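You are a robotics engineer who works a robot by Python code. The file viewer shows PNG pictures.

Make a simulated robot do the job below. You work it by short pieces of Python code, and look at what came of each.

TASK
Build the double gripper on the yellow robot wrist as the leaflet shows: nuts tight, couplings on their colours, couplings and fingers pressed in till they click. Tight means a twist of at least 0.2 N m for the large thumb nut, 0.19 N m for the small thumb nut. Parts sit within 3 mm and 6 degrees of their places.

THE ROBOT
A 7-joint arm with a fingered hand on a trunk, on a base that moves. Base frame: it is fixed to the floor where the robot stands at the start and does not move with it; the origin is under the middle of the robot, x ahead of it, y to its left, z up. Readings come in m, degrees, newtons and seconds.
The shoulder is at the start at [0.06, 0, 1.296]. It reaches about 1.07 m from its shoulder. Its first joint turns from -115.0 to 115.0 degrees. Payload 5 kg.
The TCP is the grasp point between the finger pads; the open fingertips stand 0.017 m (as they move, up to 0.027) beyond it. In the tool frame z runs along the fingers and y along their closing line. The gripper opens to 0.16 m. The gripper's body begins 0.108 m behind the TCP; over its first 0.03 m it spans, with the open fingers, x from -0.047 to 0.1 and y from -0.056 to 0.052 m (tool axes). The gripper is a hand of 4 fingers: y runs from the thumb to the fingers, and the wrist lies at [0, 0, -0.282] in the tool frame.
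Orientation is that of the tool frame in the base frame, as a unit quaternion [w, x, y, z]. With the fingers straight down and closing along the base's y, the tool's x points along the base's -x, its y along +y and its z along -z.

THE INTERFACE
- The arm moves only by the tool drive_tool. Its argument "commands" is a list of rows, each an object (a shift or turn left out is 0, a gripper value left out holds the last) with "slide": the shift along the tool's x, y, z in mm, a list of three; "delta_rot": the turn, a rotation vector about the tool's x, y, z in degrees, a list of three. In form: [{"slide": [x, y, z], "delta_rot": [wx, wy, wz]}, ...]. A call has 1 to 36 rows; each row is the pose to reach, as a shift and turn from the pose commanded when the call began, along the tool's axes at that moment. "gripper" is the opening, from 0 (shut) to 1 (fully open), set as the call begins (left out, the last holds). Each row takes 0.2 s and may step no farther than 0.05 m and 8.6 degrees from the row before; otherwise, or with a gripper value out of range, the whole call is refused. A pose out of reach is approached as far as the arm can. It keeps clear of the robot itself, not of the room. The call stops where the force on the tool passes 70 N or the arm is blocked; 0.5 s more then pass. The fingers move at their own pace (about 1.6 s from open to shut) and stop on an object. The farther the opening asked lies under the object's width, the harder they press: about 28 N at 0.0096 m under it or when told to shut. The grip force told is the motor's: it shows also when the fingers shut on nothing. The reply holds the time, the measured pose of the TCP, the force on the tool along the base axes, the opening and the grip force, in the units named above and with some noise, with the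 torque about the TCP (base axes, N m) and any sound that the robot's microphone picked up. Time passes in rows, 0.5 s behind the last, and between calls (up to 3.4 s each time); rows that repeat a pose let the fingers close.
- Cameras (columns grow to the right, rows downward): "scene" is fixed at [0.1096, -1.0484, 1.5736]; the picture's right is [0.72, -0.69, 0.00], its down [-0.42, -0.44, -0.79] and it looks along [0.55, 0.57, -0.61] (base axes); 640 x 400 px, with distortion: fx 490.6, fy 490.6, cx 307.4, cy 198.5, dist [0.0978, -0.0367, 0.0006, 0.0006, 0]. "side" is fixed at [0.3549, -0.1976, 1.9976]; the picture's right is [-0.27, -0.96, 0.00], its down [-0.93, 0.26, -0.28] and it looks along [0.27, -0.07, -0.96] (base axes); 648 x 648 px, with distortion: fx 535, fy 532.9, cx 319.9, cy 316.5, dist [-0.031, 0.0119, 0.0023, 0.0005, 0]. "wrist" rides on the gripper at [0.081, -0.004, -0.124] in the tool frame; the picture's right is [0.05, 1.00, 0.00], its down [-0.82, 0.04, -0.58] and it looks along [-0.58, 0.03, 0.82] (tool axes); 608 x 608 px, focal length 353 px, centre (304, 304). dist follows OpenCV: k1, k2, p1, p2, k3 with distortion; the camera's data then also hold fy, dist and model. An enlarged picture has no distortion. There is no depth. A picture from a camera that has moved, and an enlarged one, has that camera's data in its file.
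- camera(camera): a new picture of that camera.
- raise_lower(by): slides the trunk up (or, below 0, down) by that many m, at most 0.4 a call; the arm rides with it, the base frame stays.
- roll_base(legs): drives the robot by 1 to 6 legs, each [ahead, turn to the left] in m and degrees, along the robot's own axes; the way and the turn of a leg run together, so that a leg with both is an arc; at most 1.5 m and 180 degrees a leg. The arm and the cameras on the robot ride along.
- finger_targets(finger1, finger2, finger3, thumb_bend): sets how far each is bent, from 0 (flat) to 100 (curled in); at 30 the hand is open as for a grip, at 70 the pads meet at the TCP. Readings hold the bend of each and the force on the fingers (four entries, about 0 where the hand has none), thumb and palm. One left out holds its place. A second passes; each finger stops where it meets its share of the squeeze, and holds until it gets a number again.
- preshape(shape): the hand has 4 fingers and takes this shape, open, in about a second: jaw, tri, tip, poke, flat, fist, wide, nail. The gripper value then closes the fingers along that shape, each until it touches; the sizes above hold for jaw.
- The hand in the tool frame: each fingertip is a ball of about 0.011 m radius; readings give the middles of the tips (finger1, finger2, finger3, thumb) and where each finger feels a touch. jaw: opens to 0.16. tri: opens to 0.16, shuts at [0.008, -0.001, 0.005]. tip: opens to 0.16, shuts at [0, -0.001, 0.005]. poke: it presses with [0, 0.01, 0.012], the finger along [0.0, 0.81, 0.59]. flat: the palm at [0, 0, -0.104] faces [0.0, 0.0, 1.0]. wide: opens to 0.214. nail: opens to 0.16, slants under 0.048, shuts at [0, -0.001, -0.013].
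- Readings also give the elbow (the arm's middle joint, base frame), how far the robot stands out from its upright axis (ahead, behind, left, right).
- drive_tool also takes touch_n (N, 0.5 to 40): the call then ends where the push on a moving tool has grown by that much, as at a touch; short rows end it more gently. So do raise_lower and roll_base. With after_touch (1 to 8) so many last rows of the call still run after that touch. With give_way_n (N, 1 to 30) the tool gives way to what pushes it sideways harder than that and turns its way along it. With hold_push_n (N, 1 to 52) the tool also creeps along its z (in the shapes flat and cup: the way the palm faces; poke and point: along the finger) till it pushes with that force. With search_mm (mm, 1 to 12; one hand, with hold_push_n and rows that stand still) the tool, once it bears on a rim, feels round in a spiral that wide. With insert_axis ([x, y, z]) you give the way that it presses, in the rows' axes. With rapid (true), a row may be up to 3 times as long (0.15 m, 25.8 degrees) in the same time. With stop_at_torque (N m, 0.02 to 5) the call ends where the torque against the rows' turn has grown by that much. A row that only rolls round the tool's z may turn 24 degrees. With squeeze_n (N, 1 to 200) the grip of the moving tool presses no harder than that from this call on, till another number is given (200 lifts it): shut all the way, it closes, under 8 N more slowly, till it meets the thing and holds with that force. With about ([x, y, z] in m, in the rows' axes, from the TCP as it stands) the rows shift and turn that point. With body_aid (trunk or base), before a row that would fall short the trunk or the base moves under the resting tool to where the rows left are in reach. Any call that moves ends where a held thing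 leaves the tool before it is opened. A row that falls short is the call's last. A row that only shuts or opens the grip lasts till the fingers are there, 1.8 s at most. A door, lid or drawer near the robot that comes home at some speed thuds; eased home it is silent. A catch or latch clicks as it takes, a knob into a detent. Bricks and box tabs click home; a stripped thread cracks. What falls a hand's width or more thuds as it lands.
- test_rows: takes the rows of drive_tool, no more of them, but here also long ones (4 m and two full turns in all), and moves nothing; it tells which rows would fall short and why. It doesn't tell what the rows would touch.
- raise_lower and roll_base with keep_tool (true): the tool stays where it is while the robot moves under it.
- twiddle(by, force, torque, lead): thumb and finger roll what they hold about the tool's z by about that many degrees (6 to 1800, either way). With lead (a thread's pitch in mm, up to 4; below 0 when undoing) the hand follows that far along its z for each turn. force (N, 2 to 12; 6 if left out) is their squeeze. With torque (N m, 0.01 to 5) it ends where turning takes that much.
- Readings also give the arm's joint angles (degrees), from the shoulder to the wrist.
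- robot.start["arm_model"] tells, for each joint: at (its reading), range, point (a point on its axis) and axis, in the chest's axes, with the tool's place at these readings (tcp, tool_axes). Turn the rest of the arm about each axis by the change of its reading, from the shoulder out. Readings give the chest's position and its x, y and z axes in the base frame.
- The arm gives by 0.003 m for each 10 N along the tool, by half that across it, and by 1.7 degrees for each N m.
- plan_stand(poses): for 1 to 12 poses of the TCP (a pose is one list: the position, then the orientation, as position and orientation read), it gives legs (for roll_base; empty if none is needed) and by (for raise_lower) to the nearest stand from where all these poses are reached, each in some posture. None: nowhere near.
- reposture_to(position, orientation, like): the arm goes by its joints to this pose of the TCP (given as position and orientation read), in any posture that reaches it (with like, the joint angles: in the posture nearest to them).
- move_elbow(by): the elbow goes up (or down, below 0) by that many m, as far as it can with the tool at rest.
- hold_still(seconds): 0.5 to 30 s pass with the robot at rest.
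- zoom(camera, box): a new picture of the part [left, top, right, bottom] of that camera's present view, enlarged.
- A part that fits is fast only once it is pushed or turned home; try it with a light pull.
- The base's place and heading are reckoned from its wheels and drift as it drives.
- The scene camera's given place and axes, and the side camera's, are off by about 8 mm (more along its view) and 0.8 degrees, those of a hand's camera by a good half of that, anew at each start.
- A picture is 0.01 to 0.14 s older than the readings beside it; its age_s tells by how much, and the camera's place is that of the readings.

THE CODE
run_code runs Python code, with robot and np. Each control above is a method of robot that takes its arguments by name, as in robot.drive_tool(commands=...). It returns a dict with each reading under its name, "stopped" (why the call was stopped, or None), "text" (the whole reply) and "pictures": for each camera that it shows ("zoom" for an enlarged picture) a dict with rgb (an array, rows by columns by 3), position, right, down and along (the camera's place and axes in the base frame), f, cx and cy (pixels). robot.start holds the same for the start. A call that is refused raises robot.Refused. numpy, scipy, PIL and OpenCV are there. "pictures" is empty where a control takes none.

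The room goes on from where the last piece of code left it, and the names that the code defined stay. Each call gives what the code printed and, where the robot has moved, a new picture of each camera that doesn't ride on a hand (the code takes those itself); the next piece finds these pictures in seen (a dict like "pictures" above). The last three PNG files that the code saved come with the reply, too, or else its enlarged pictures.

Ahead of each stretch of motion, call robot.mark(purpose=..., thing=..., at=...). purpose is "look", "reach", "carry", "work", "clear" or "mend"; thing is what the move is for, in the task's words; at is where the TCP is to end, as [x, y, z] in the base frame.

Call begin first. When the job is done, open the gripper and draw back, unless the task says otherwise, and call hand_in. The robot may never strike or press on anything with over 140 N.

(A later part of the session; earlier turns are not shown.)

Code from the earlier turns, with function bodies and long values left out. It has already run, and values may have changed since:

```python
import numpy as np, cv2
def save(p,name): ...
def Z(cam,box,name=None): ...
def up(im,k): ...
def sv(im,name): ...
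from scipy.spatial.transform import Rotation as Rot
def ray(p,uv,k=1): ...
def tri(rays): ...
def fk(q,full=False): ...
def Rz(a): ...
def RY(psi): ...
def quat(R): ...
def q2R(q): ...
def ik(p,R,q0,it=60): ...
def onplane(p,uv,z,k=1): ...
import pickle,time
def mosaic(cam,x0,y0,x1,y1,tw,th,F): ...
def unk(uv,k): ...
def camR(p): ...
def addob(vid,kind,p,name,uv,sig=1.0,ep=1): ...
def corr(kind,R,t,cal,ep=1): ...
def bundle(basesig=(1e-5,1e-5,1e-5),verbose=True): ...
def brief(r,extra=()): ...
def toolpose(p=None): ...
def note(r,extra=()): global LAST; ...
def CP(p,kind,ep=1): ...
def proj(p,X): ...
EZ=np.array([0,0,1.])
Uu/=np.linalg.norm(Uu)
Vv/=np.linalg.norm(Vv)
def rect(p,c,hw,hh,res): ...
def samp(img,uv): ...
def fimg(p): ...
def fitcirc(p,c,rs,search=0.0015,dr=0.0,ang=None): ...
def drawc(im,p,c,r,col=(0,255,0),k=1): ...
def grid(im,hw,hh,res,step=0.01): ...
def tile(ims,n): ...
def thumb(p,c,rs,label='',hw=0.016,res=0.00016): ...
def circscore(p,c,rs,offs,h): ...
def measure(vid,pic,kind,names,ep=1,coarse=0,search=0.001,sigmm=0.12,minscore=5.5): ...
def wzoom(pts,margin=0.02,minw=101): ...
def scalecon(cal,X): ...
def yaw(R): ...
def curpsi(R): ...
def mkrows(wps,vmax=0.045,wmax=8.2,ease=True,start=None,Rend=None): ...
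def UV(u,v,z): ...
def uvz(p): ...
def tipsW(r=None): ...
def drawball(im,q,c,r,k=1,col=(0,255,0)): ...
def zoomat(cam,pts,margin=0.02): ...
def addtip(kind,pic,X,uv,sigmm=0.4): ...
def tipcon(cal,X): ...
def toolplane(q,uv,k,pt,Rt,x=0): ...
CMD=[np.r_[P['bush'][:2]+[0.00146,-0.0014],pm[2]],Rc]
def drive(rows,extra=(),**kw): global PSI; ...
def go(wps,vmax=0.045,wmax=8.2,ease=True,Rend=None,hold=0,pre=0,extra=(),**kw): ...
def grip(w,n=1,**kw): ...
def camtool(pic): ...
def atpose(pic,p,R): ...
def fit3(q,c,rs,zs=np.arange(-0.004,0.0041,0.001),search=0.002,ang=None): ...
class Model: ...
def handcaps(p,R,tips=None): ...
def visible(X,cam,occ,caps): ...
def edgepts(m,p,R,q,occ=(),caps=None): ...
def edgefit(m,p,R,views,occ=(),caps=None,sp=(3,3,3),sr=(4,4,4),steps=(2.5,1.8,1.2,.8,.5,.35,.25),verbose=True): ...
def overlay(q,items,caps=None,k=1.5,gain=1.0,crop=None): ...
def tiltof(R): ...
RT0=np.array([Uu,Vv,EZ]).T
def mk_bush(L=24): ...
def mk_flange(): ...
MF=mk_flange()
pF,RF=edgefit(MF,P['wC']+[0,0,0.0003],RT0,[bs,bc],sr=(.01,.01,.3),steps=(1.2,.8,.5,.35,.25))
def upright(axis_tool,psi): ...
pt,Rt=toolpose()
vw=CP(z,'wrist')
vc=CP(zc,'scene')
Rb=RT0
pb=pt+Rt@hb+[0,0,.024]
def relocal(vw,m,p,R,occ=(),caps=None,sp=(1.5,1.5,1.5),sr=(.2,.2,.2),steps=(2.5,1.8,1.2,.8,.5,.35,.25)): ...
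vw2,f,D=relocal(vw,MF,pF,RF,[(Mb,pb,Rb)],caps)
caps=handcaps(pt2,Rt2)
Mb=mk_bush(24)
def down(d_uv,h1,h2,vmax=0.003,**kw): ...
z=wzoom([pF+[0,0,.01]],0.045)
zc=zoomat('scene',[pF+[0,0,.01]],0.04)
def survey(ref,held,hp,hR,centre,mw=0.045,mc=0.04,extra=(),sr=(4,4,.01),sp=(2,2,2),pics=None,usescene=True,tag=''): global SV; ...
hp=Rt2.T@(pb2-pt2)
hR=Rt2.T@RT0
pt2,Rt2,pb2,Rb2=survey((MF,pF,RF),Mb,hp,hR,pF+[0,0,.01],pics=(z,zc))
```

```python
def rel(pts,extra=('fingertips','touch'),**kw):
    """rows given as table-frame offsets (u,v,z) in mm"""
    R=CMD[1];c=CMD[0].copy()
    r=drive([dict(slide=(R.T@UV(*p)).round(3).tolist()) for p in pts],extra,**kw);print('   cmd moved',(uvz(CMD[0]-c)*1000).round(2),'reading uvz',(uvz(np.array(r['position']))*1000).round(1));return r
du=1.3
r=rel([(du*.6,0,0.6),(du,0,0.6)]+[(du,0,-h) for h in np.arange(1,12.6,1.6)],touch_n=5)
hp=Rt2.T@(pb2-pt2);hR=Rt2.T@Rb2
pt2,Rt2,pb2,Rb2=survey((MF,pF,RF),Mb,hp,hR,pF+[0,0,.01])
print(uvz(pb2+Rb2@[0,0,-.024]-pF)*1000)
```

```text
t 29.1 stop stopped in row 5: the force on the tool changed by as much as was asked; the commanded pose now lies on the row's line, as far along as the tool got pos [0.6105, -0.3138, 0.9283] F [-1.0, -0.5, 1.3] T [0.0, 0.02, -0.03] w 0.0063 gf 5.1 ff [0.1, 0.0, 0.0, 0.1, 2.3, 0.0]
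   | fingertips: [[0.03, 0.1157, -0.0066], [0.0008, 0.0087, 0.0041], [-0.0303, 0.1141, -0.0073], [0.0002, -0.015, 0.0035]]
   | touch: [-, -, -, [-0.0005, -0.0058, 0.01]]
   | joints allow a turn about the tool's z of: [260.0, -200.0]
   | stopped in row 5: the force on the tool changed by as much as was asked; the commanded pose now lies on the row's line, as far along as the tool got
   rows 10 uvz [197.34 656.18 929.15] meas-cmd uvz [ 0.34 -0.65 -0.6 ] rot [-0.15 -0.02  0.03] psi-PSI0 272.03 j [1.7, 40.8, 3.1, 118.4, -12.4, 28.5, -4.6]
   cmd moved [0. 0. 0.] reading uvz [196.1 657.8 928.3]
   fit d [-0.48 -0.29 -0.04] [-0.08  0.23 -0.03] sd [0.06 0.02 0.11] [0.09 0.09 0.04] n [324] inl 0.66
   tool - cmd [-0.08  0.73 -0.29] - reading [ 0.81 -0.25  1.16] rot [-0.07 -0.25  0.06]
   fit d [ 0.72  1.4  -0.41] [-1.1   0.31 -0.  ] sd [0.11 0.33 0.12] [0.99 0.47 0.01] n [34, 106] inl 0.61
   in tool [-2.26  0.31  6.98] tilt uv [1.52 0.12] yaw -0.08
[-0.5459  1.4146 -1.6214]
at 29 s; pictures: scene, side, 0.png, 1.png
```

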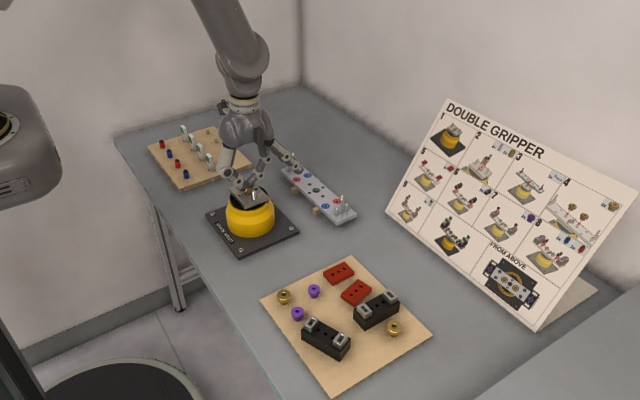

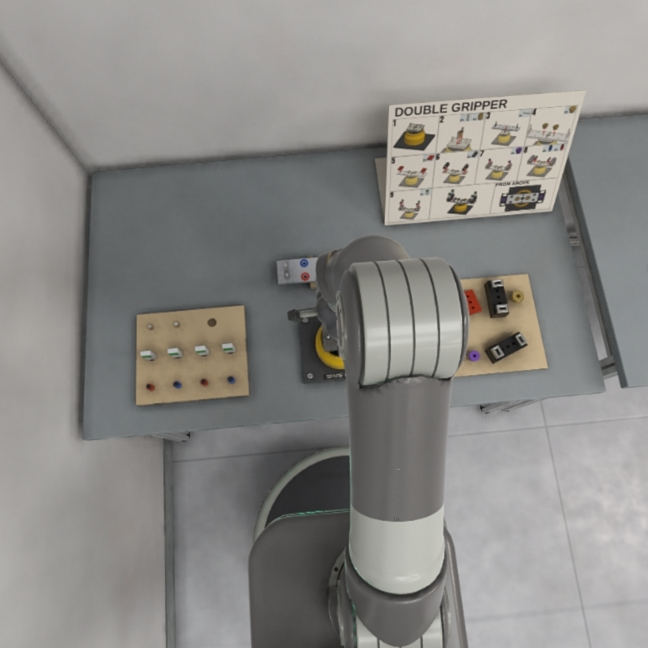

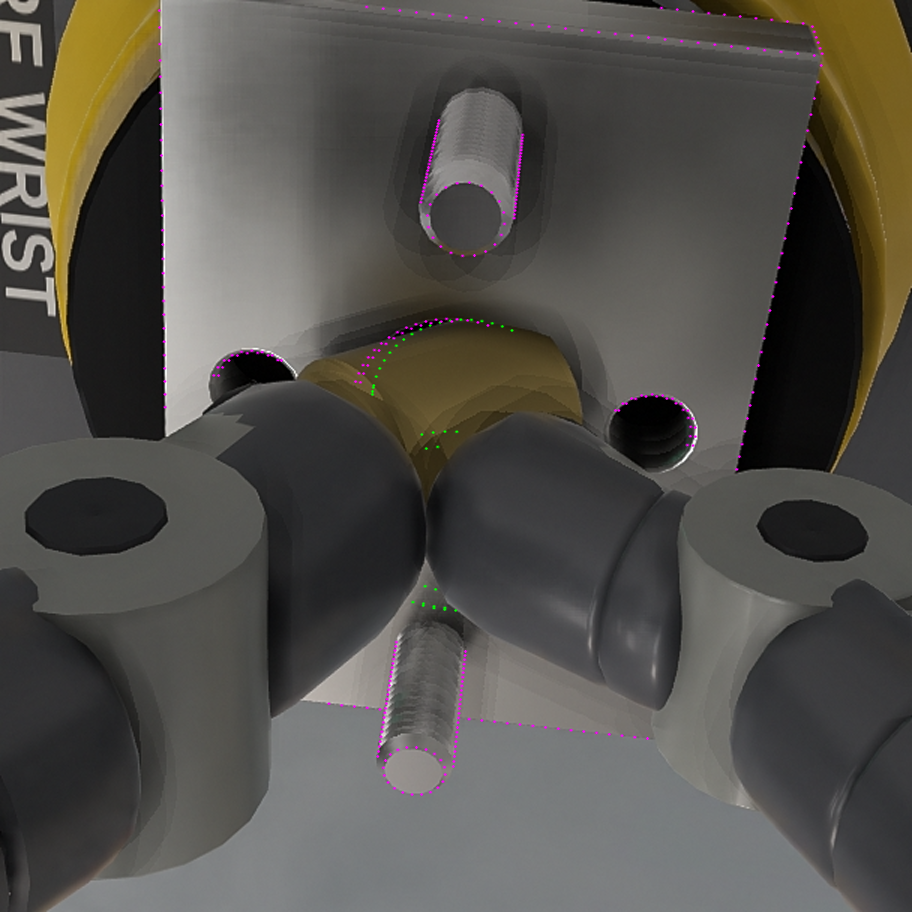

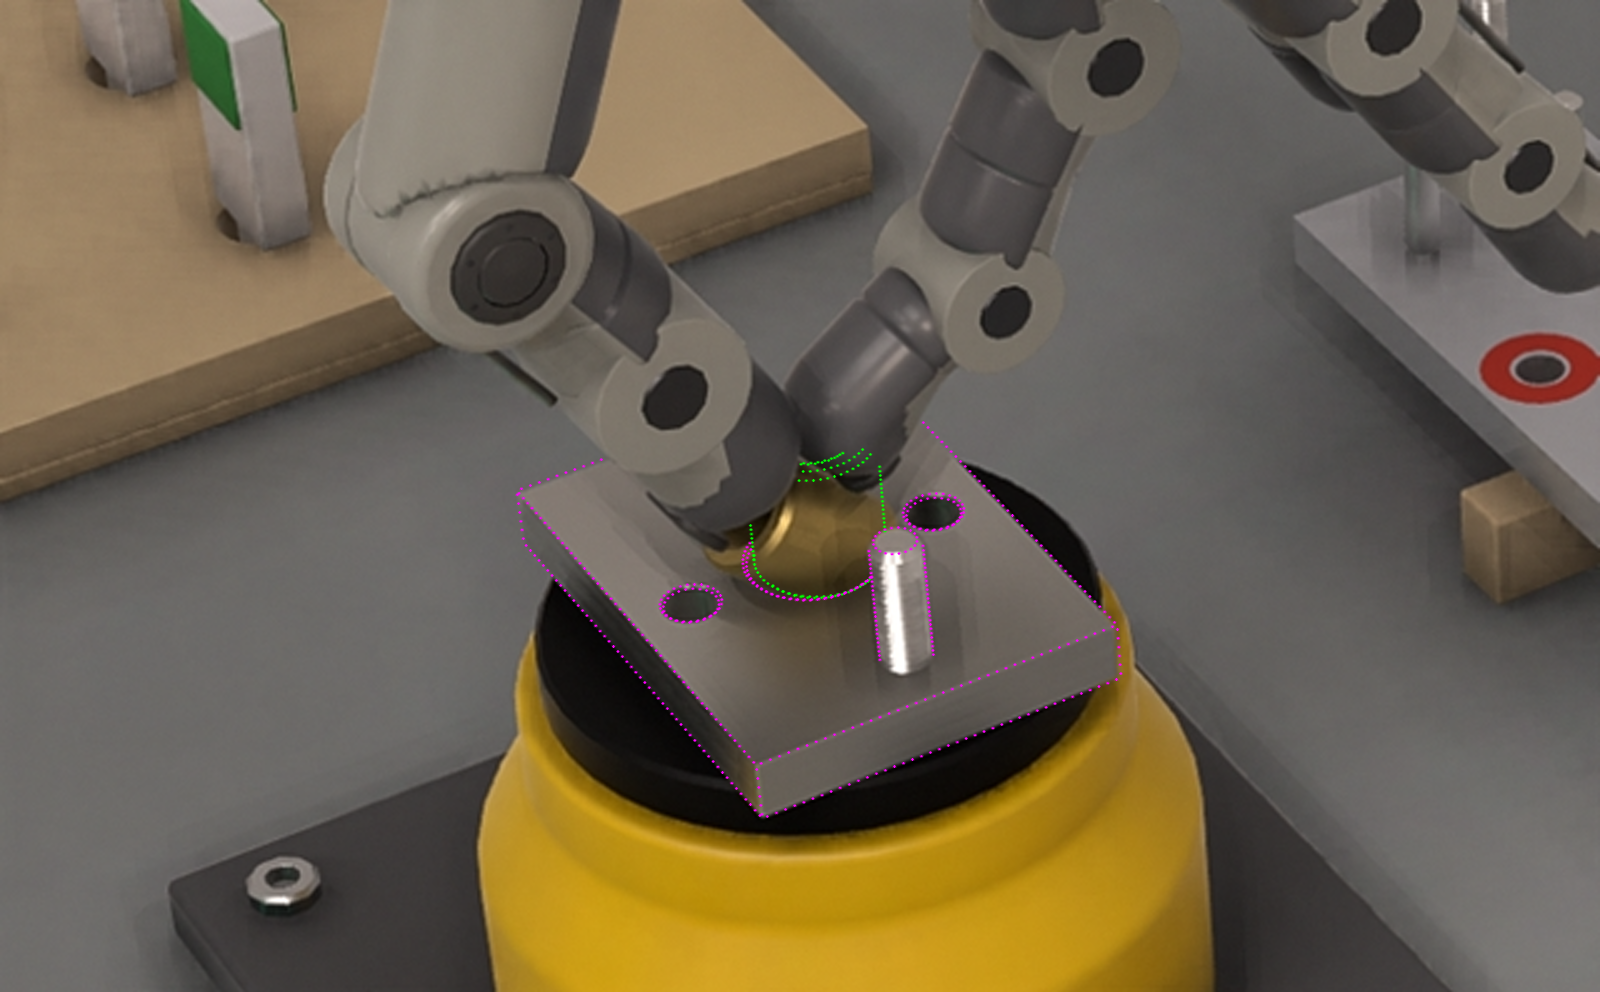

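```python
z=wzoom([pF+[0,0,.01]],0.025);zc=[zoomat('scene',[pF+[0,0,.01]],0.02) for _ in range(4)]
zc[0]['rgb']=np.mean([a['rgb'] for a in zc],0).astype(np.uint8);zc=zc[0]
vw=atpose(z,pt2,Rt2);vc=CP(zc,'scene');caps=handcaps(pt2,Rt2)
best=[]
for a in(45,55,65,75):
    R=RT0@Rot.from_euler('x',a,degrees=True).as_matrix();p=pF+UV(0,-0.001,0.010)+R[:,2]*0.012
    p,R=edgefit(Mb,p,R,[vw,vc],[(MF,pF,RF)],caps,sr=(15,15,.01),sp=(4,4,4),steps=(3,3,2.5,2,1.5,1,.7,.5,.35,.25))
    print(a,'centre',uvz(p-R[:,2]*0.012-pF)*1000,'axis',uvz(R[:,2]));best.append((p,R))
p,R=best[2]
sv(overlay(vw,[(Mb,p,R),(MF,pF,RF)],caps,gain=1.4),'0.png');sv(overlay(vc,[(Mb,p,R),(MF,pF,RF)],caps,k=5,gain=1.4)[600:1500,1050:2150],'1.png')
print([uvz(pt2+Rt2@t-pF)*1000 for t in np.array(LAST['fingertips'])])
```

```text
fit d [-1.95 -1.96 -1.2 ] [-0.7 -1.1 -0. ] sd [0.06 0.1  0.08] [0.43 0.24 0.01] n [53, 99] inl 0.57
45 centre [-1.7246 -1.6447  7.6677] axis [-0.0192 -0.6983  0.7156]
   fit d [-1.95 -0.05 -1.03] [-10.72  -1.1    0.  ] sd [0.06 0.1  0.08] [0.43 0.24 0.01] n [54, 99] inl 0.58
55 centre [-1.7222 -1.642   7.664 ] axis [-0.0191 -0.6981  0.7158]
   fit d [-0.83 -0.75 -1.9 ] [-9.85  1.5   0.  ] sd [0.06 0.1  0.07] [0.59 0.34 0.01] n [59, 132] inl 0.48
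65 centre [-1.1383 -0.6281  6.7373] axis [ 0.0261 -0.8204  0.5712]
   fit d [-0.8   1.07 -1.18] [-16.53   0.38   0.  ] sd [0.07 0.11 0.09] [0.85 0.43 0.01] n [59, 131] inl 0.45
75 centre [-0.8803 -0.9442  7.5585] axis [ 0.0065 -0.8523  0.523 ]
[array([-36.3607, 116.2363,  28.5869]), array([-3.2888,  9.9004, 24.7051]), array([ 23.9516, 116.8565,  29.6743]), array([ -1.8481, -13.6797,  26.7813])]
at 29 s; pictures: 0.png, 1.png
```

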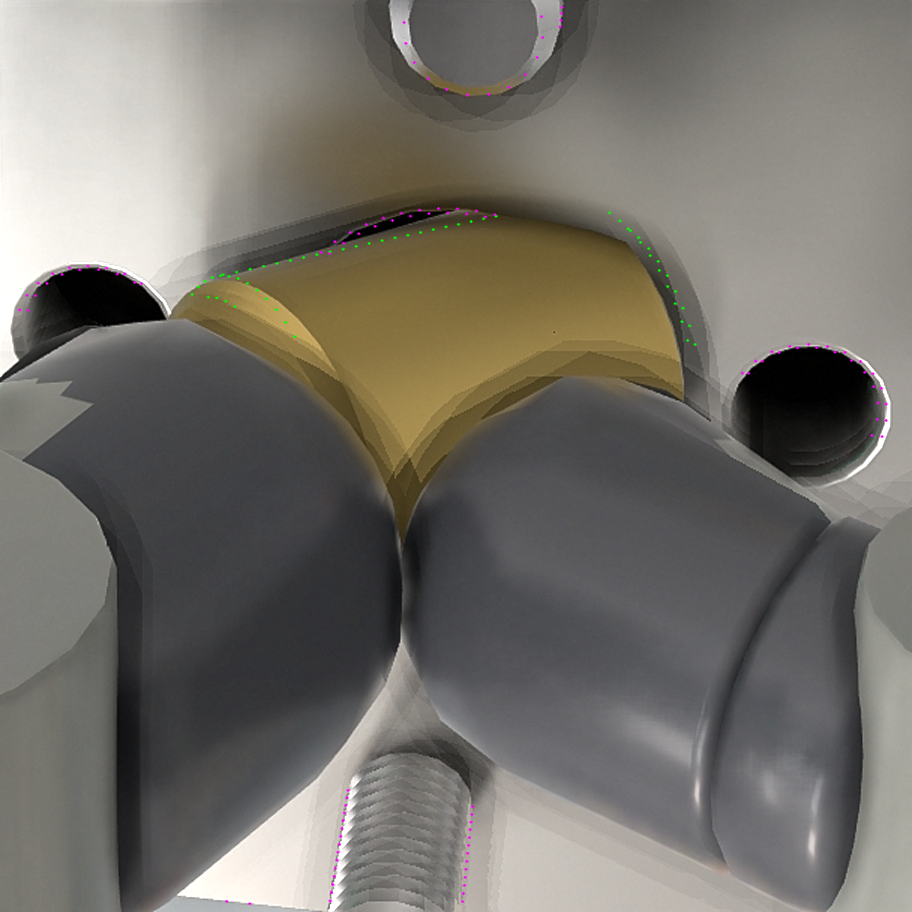

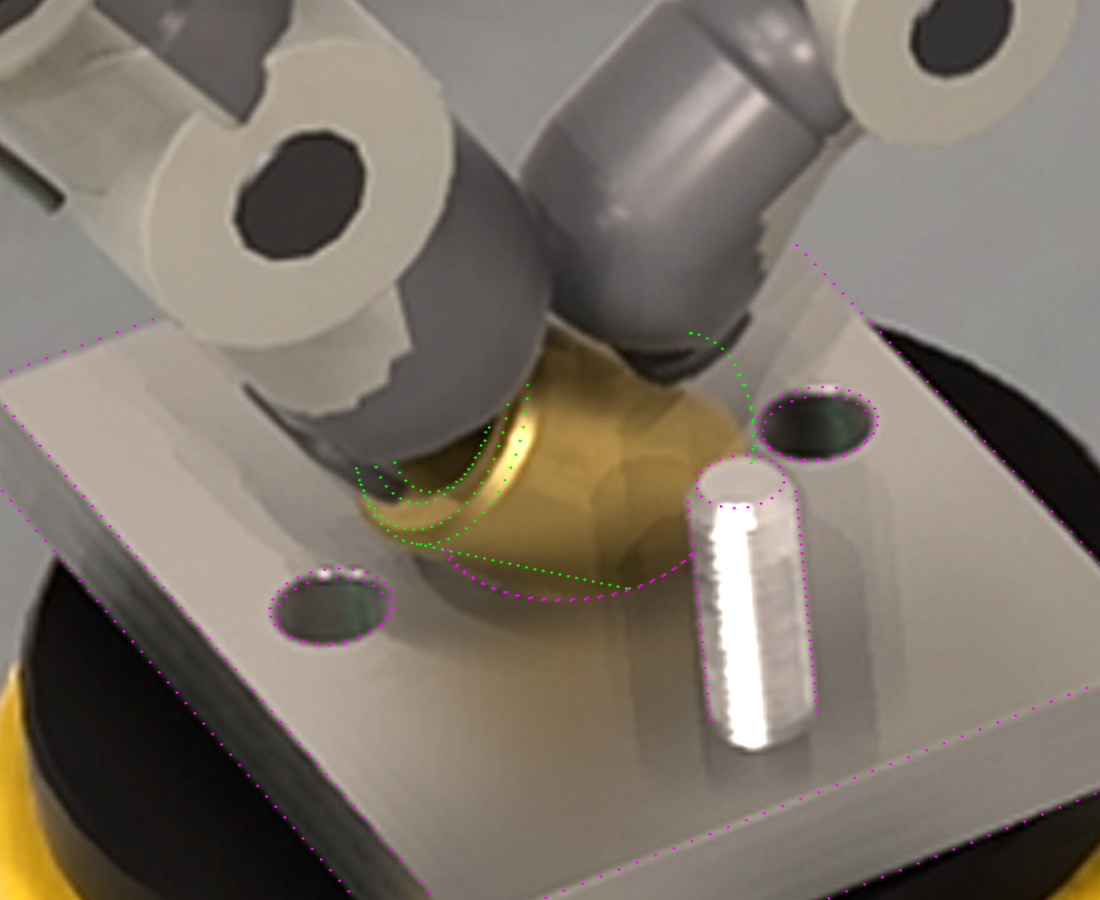

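```python
CMD[0]=CMD[0]+UV(0.0013,0,-0.001)
robot.mark(purpose='mend',thing='brass bush',at=[float(v) for v in CMD[0]+[0,0,0.018]])
r=rel([(0,0,h) for h in(1,2.5,4.5,7,10,14,17,18)])
z=wzoom([pF+[0,0,.01]],0.035);zc=zoomat('scene',[pF+[0,0,.01]],0.02)
save(z,'0.png');sv(up(zc['rgb'],2),'1.png')
```

```text
t 30.4 stop stopped in row 4: the held thing left the tool; the commanded pose is now the measured one pos [0.609, -0.3142, 0.9321] F [-1.5, 0.8, 0.7] T [0.02, 0.01, 0.0] w 0.0 gf 5.3 ff [0.1, 0.0, 0.1, 0.0, 2.3, 0.0]
   | fingertips: [[0.0303, 0.1254, -0.015], [0.0001, 0.0086, 0.0069], [-0.0295, 0.1242, -0.0138], [-0.0003, -0.0127, 0.0038]]
   | touch: [-, -, -, [0.0003, -0.0032, 0.01]]
   | joints allow a turn about the tool's z of: [260.0, -200.0]
   | stopped in row 4: the held thing left the tool; the commanded pose is now the measured one
   rows 8 uvz [197.49 657.83 932.1 ] meas-cmd uvz [-0.81  1.    0.01] rot [-0.09 -0.05  0.22] psi-PSI0 272.22 j [1.7, 40.4, 3.1, 118.5, -12.4, 28.8, -4.7]
   cmd moved [-0.    0.    3.34] reading uvz [196.8 656.4 932.1]
at 30 s; pictures: scene, side, 0.png, 1.png
```

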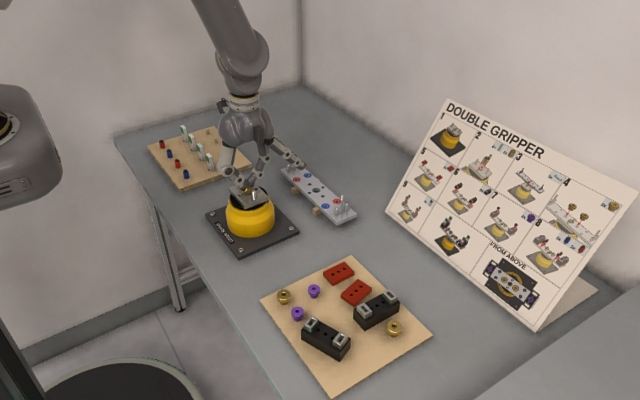

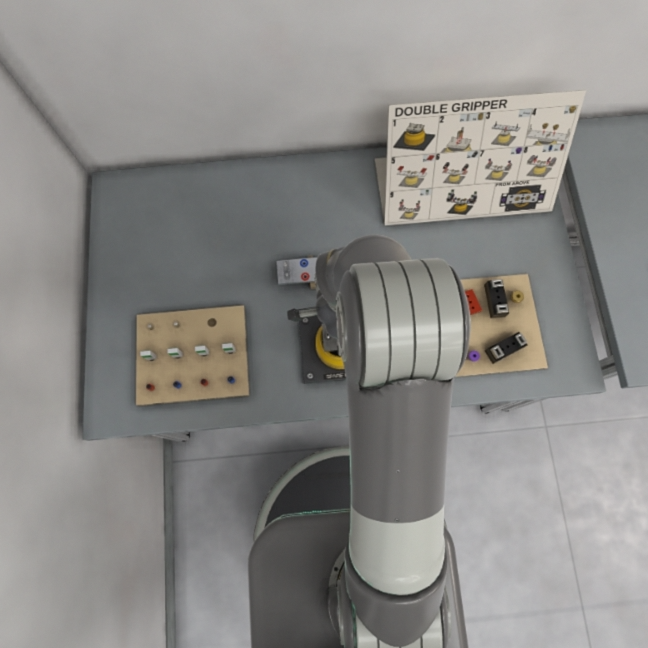

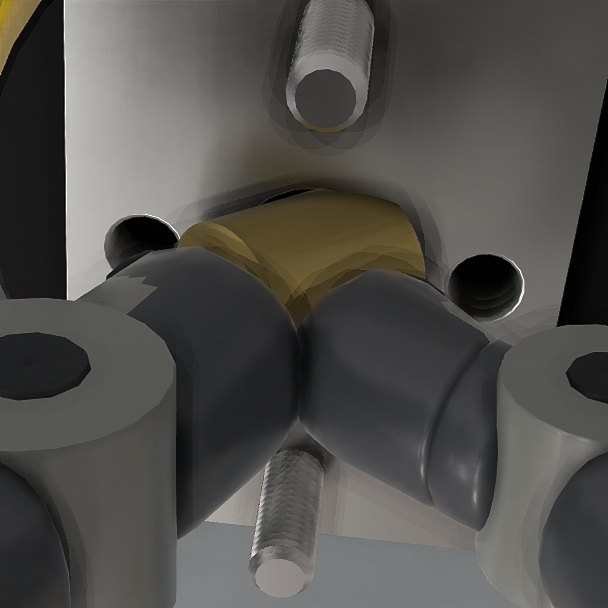

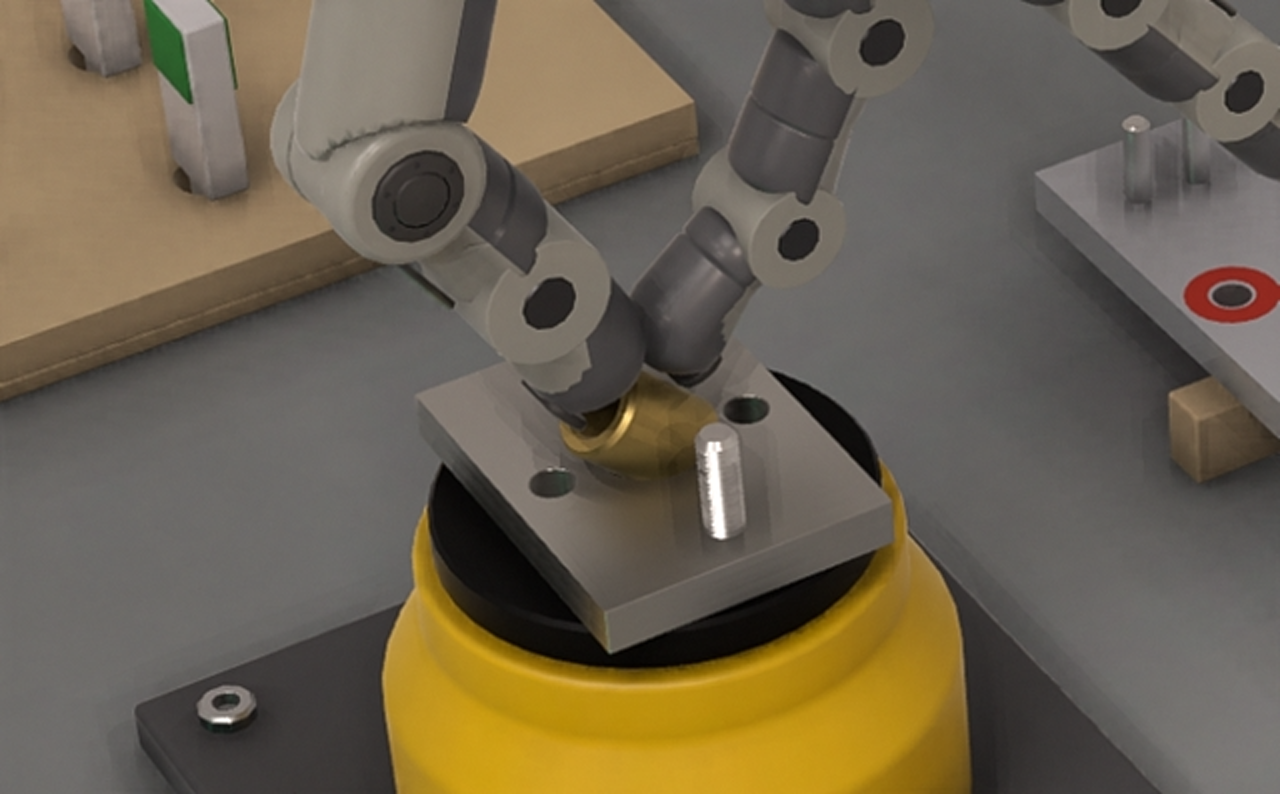

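```python
CMD[0]=np.array(LAST['position'])+[0,0,0.0005]
r=rel([(0,0,h) for h in(1,2.5,4.5,7,10,14,17,18)])
z=wzoom([pF+[0,0,.01]],0.035);zc=zoomat('scene',[pF+[0,0,.01]],0.02)
save(z,'0.png');sv(up(zc['rgb'],2),'1.png')
```

```text
t 32.5 stop None pos [0.6098, -0.3145, 0.9486] F [-0.3, -0.6, -0.3] T [0.01, 0.01, 0.02] w 0.0 gf 12.6 ff [0.0, 0.1, 0.0, 0.0, 0.1, 0.0]
   | fingertips: [[0.0296, 0.0953, 0.0044], [0.0001, 0.005, 0.0055], [-0.0303, 0.0947, 0.0038], [-0.0003, -0.0127, 0.0041]]
   | joints allow a turn about the tool's z of: [270.0, -200.0]
   rows 8 uvz [198.33 656.79 948.04] meas-cmd uvz [ 1.54  0.38 -2.56] rot [-0.17 -0.08  0.23] psi-PSI0 272.23 j [1.9, 38.0, 3.3, 119.2, -12.7, 30.7, -5.5]
   cmd moved [-0. -0. 18.] reading uvz [196.9 657.3 948.6]
at 32 s; pictures: scene, side, 0.png, 1.png
```

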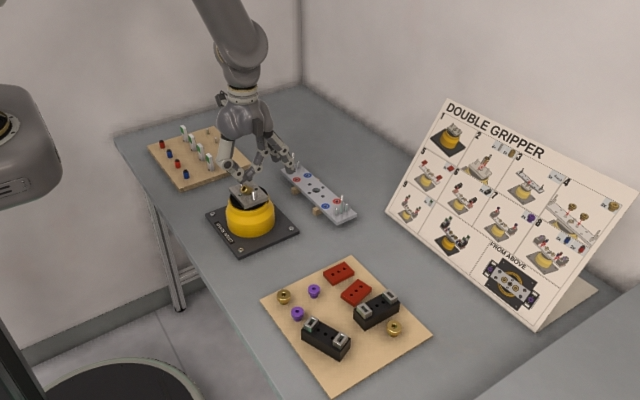

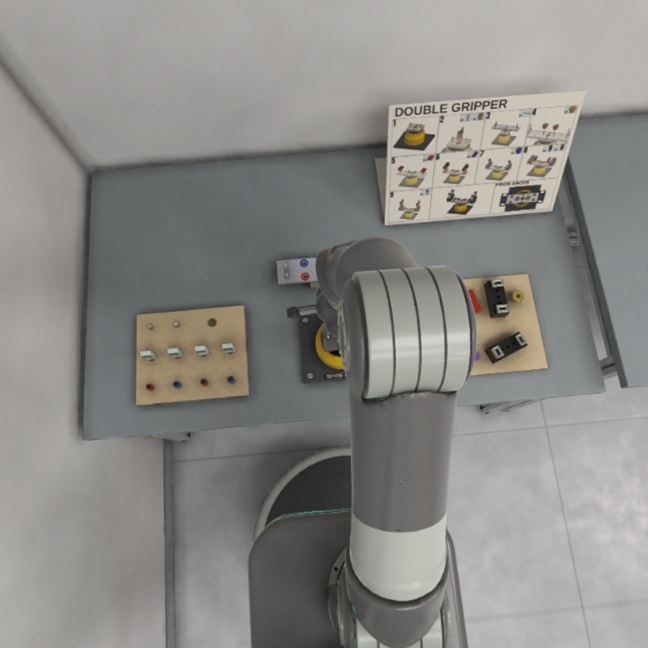

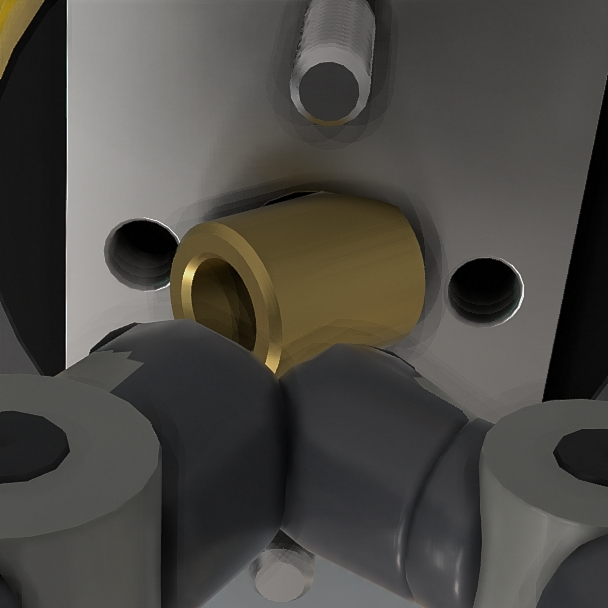

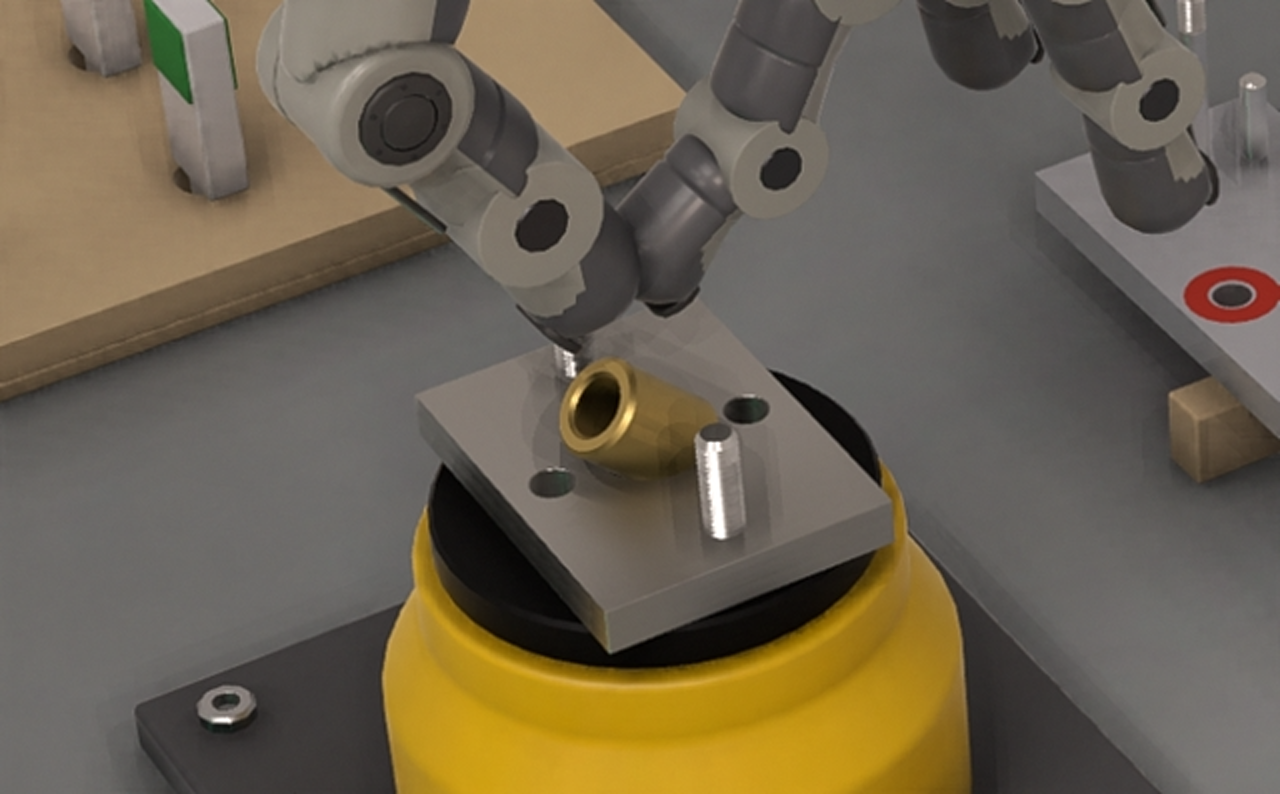

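```python
pt2,Rt2,_,_=survey((MF,pF,RF),None,None,None,pF,pics=(z,zc))
vw,vc,caps=SV['vw'],SV['vc'],SV['caps']
p,R=best[0]
p,R=edgefit(Mb,p,R,[vw,vc],[(MF,pF,RF)],caps,sr=(15,15,.01),sp=(4,4,4),steps=(2.5,2,1.5,1,.7,.5,.35,.25))
print('centre',uvz(p-R[:,2]*0.012-pF)*1000,'axis',uvz(R[:,2]),np.degrees(np.arccos(R[2,2])),'foot',uvz(p-R[:,2]*0.024-pF)*1000,'top',uvz(p-pF)*1000)
pb,Rb=p,R
sv(overlay(vw,[(Mb,p,R),(MF,pF,RF)],caps,gain=1.4),'0.png');sv(overlay(vc,[(Mb,p,R),(MF,pF,RF)],caps,k=5,gain=1.4)[600:1500,1050:2150],'1.png')
```

```text
fit d [-0.01  0.17  0.63] [-0.12  0.08  0.04] sd [0.06 0.02 0.12] [0.08 0.09 0.05] n [354] inl 0.51
   tool - cmd [ 0.02  0.15 -1.23] - reading [-0.13 -0.69  0.77] rot [-0.06 -0.16  0.19]
   fit d [ 0.91 -1.41 -1.29] [ 0.97  1.12 -0.  ] sd [0.04 0.07 0.06] [0.18 0.19 0.01] n [166, 255] inl 0.48
centre [-1.0222 -1.6194  5.9126] axis [ 0.0004 -0.7104  0.7038] 45.268360078411895 foot [-1.0264  6.9055 -2.5329] top [ -1.0179 -10.1444  14.358 ]
at 32 s; pictures: 0.png, 1.png
```

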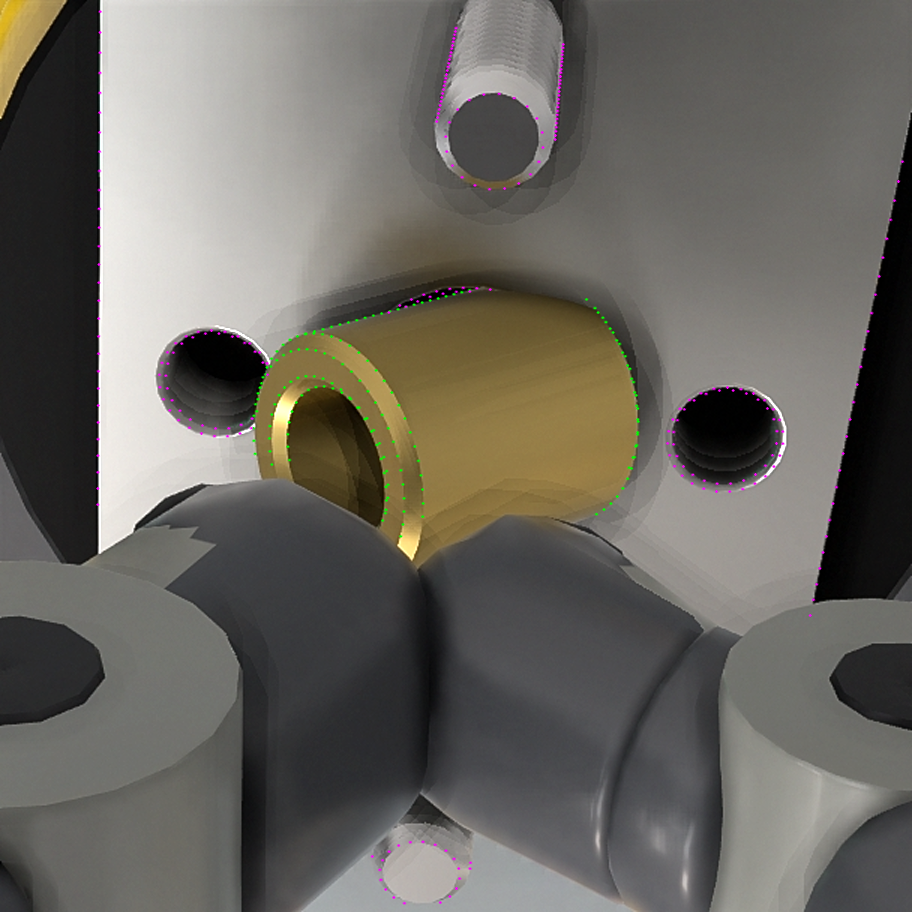

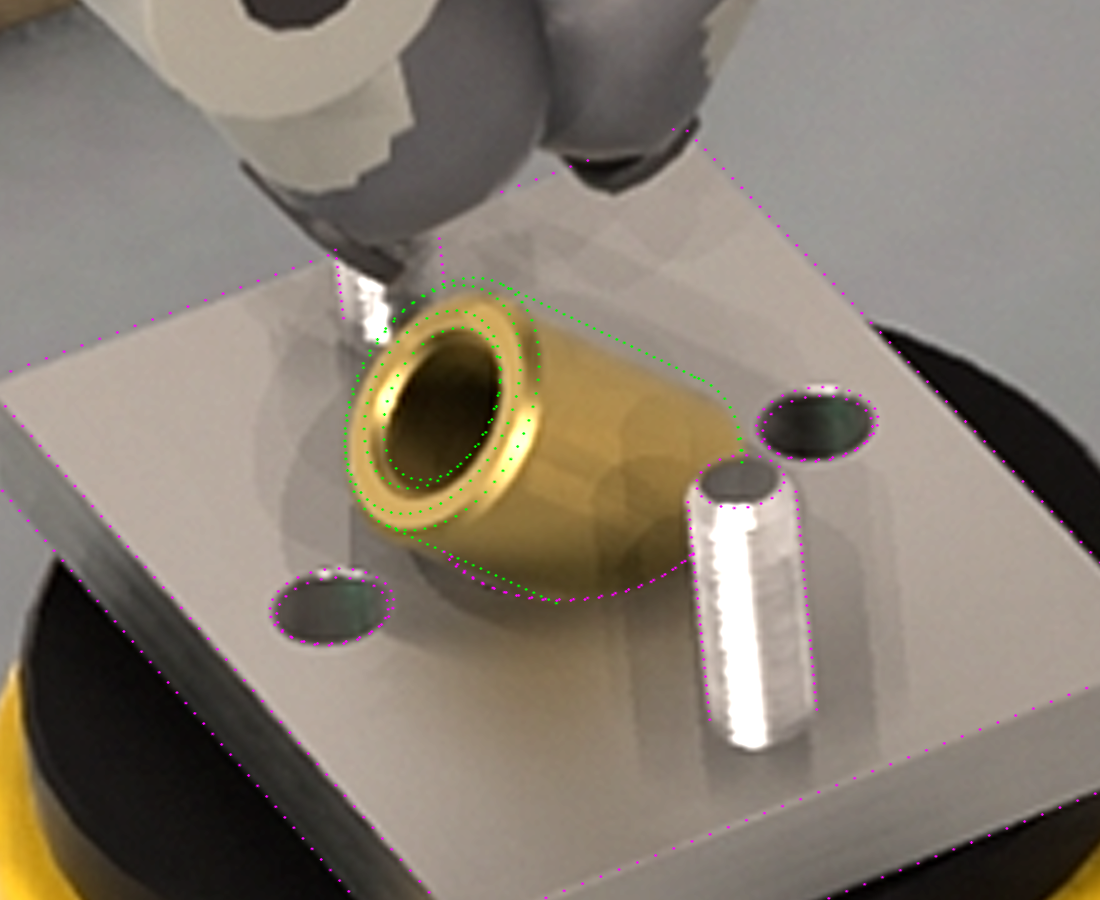

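```python
p0=pF+UV(0,-0.0016,0.0045)+Rb[:,2]*0.012
p,R=edgefit(Mb,p0,Rb,[vw,vc],[(MF,pF,RF)],caps,sr=(5,5,.01),sp=(2,2,2),steps=(1,.7,.5,.35,.25));pb,Rb=p,R
print('centre',uvz(p-R[:,2]*0.012-pF)*1000,'axis',uvz(R[:,2]),np.degrees(np.arccos(R[2,2])))
import math
def sim(plan,mu,mup,F=3.,err=(0,0),W=10.25,ch=1.0,depth=12,N=26000,rec=False,x0=(-1.6,4.6,45.)):
    """plan(t)->(hand centre v,z,tilt cw rad). 2-D quasi-static"""
    x,zz,th=x0[0],x0[1],math.radians(x0[2]);g=24.;mem={};kw=40.;kp=3.5;out=[];fmax=0
    verts=[(-W,-ch),(-W-ch,0),(W,-ch),(W+ch,0)]
    for it in range(N):
        t=max(0,(it-2500)/(N-5500));hv,hz,ph=plan(min(t,1));hv+=err[0];hz+=err[1]
        c,s=math.cos(th),math.sin(th);fx=0;fz=-0.4;M=0;cons=[]
        def boxc(px,pz,r):
            b=(px-x)*c+(pz-zz)*s;a=-(px-x)*s+(pz-zz)*c;cb=max(-10,min(10,b));ca=max(-12,min(12,a));d=math.hypot(b-cb,a-ca)
            if d>0: nb,na,pen=(cb-b)/d,(ca-a)/d,r-d
            elif 10-abs(b)<12-abs(a): nb,na,pen=-math.copysign(1,b),0,r+10-abs(b)
            else: nb,na,pen=0,-math.copysign(1,a),r+12-abs(a)
            return x+cb*c-ca*s,zz+cb*s+ca*c,nb*c-na*s,nb*s+na*c,pen
        for i,(px,pz) in enumerate(verts):
            q=boxc(px,pz,0.05)
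            if q[4]>0:cons.append((i,)+q+(kw,mu,px,pz))
        for i,(b,a) in enumerate([(-10,-12),(10,-12),(-10,12),(10,12)]):
            px=x+b*c-a*s;pz=zz+b*s+a*c;sg=math.copysign(1,px)
            if pz<0:
                o=[(abs(px)-W,-sg,0),((abs(px)-W-ch-pz)*.7071,-sg*.7071,.7071),(-pz,0,1)];m=min(o)
                if m[0]>0:cons.append((10+i,px,pz,m[1],m[2],m[0],kw,mu,0,0))
                if pz<-depth:cons.append((20+i,px,pz,0,1,-depth-pz,kw,mu,0,0))
        cy,sy=math.cos(ph),-math.sin(ph);fy=[0,0]
        for j,(y,dz,r) in enumerate([(-g-12,1.,12),(g+10,-1.,10)]):
            px=hv+y*cy-dz*sy;pz=hz+y*sy+dz*cy;q=boxc(px,pz,r)
            if q[4]>0:cons.append((30+j,)+q+(kp,mup,px,pz))
        new={}
        for k,px,pz,nx,nz,pen,kk,m,ox,oz in cons:
            fn=kk*pen;ft=0
            if k in mem:
                ft,x1,z1,t1,o1,o2=mem[k];dt=th-t1
                rx=(x-x1)-dt*(pz-zz)-(ox-o1);rz=(zz-z1)+dt*(px-x)-(oz-o2);ft-=(kk if kk>10 else 8)*(rx*-nz+rz*nx)
            ft=max(-m*fn,min(m*fn,ft));new[k]=(ft,x,zz,th,ox,oz)
            a,b=fn*nx-ft*nz,fn*nz+ft*nx;fx+=a;fz+=b;M+=(px-x)*b-(pz-zz)*a
            if k>=30:fy[k-30]=abs(a*cy+b*sy);fmax=max(fmax,math.hypot(a,b))
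        mem=new;x+=fx*0.006;zz+=fz*0.006;th+=M*0.006/250
        g=max(-1,g-max(-0.008,min(0.008,0.004*(F-(fy[0]+fy[1])/2))))
        if rec and it%2000==0:out.append((round(t,2),round(x,1),round(zz,1),round(math.degrees(th),1),round(2*g,1),round(fy[0],1),round(fy[1],1)))
    res=(x,zz,math.degrees(th),fmax,2*g)
    if rec:return res,out
    return res
def ideal(thd,W=10.25,ch=1.0):
    t=math.radians(thd);a=np.array([-math.sin(t),math.cos(t)]);b=np.array([math.cos(t),math.sin(t)]);A=np.array([-W,-ch]);B=np.array([W+ch,0])
    if (B-A)@b<20:l=-(B-A)@a
    else:l=min((2*W+20*(b[1]-b[0]))/(a[1]-a[0]),(2*W-20*b[0])/-a[0])
    return A-l*a+12*a+10*b
print([(t,ideal(t).round(1)) for t in(45,35,25,15,10,5)])
def rigid(h0,ph0,thend,k=1.0,push=0):
    c0=ideal(45);tab=[]
    for t in np.linspace(45,thend,60):
        d=math.radians(45-t);r=np.array(h0)-c0;c=ideal(t)
        tab.append((c[0]+r[0]*math.cos(d)+r[1]*math.sin(d),c[1]-r[0]*math.sin(d)+r[1]*math.cos(d)-push*(45-t)/(45-thend),math.radians(ph0)+k*d))
    tab=np.array(tab)
    def f(t):
        s=t*59;i=min(int(s),58);w=s-i;return tuple(tab[i]*(1-w)+tab[i+1]*w)
    return f
t0=time.time()
for mu in(.15,.4,.8):
    for mup in(.7,1.2):
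        print(mu,mup,np.round(sim(rigid((-3,19.8),0,6),mu,mup),1))
print(time.time()-t0)
```

```text
fit d [-0.58  0.21  0.3 ] [ 0.26  0.08 -0.  ] sd [0.04 0.05 0.04] [0.18 0.19 0.01] n [164, 247] inl 0.63
centre [-0.5925 -1.627   4.8942] axis [ 0.0018 -0.7136  0.7005] 45.532375595722705
[(45, array([-1.4,  4.3])), (35, array([-2.3,  5.1])), (25, array([-2.8,  6.7])), (15, array([-2.5,  8.8])), (10, array([-1.8,  8.9])), (5, array([-1.1,  9.7]))]
0.15 0.7 [-2.1  7.6 21.   7.2  2.4]
0.15 1.2 [-1.9  8.  19.5  8.   3.8]
0.4 0.7 [-1.7  6.7 27.1  7.8  2.5]
0.4 1.2 [-1.7  7.5 22.7  8.3  2.9]
0.8 0.7 [-1.6  4.4 43.6  7.8  0.2]
0.8 1.2 [-0.8  6.4 32.8  9.3  5.3]
21.952256679534912
at 32 s; pictures: none, as the robot has not moved
```

```python
import shutil;print(shutil.which('gcc'),shutil.which('cc'),shutil.which('clang'))
robot.mark(purpose='mend',thing='brass bush',at=[float(v) for v in CMD[0]])
r=note(robot.preshape(shape='nail'),('fingertips','bend'))
r=grip(0.040,squeeze_n=5)
print(r['bend'])
T=tipsW()
z=wzoom(T[[1,3]],0.03);zc=[zoomat('scene',T[[1,3]],0.02) for _ in range(3)]
zc[0]['rgb']=np.mean([a['rgb'] for a in zc],0).astype(np.uint8);zc=zc[0]
sv(up(z['rgb'],1.5),'0.png');sv(up(zc['rgb'],2.5),'1.png')
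```

```text
None None None
t 33.4 stop None pos [0.6099, -0.3146, 0.9486] F [0.1, 0.1, -0.1] T [0.02, -0.01, -0.03] w 0.16 gf 0.1 ff [0.0, 0.0, 0.0, 0.1, 0.0, 0.0]
   | bend: [3.0, 34.0, 4.0, 31.0]
   | fingertips: [[0.0305, 0.1229, -0.0135], [-0.0001, 0.0814, 0.0106], [-0.0295, 0.1223, -0.0128], [0.0004, -0.0848, 0.008]]
t 36.5 stop None pos [0.6099, -0.3146, 0.9486] F [-0.6, 0.7, -0.5] T [0.0, -0.01, 0.01] w 0.0393 gf 5.1 ff [0.0, 0.0, 0.0, 0.0, 0.1, 0.0]
   | mean force: [-0.05, 0.04, -0.17]
   | fingertips: [[0.0299, 0.1234, -0.015], [-0.0002, 0.0292, -0.012], [-0.0293, 0.1231, -0.0139], [-0.0002, -0.035, -0.0129]]
   | joints allow a turn about the tool's z of: [270.0, -200.0]
   rows 1 uvz [198.32 656.77 948.03] meas-cmd uvz [ 1.53  0.36 -2.57] rot [-0.18 -0.07  0.22] psi-PSI0 272.22 j [1.9, 38.0, 3.3, 119.2, -12.7, 30.8, -5.5]
[1.0, 65.0, 3.0, 50.0]
at 36 s; pictures: scene, side, 0.png, 1.png
```

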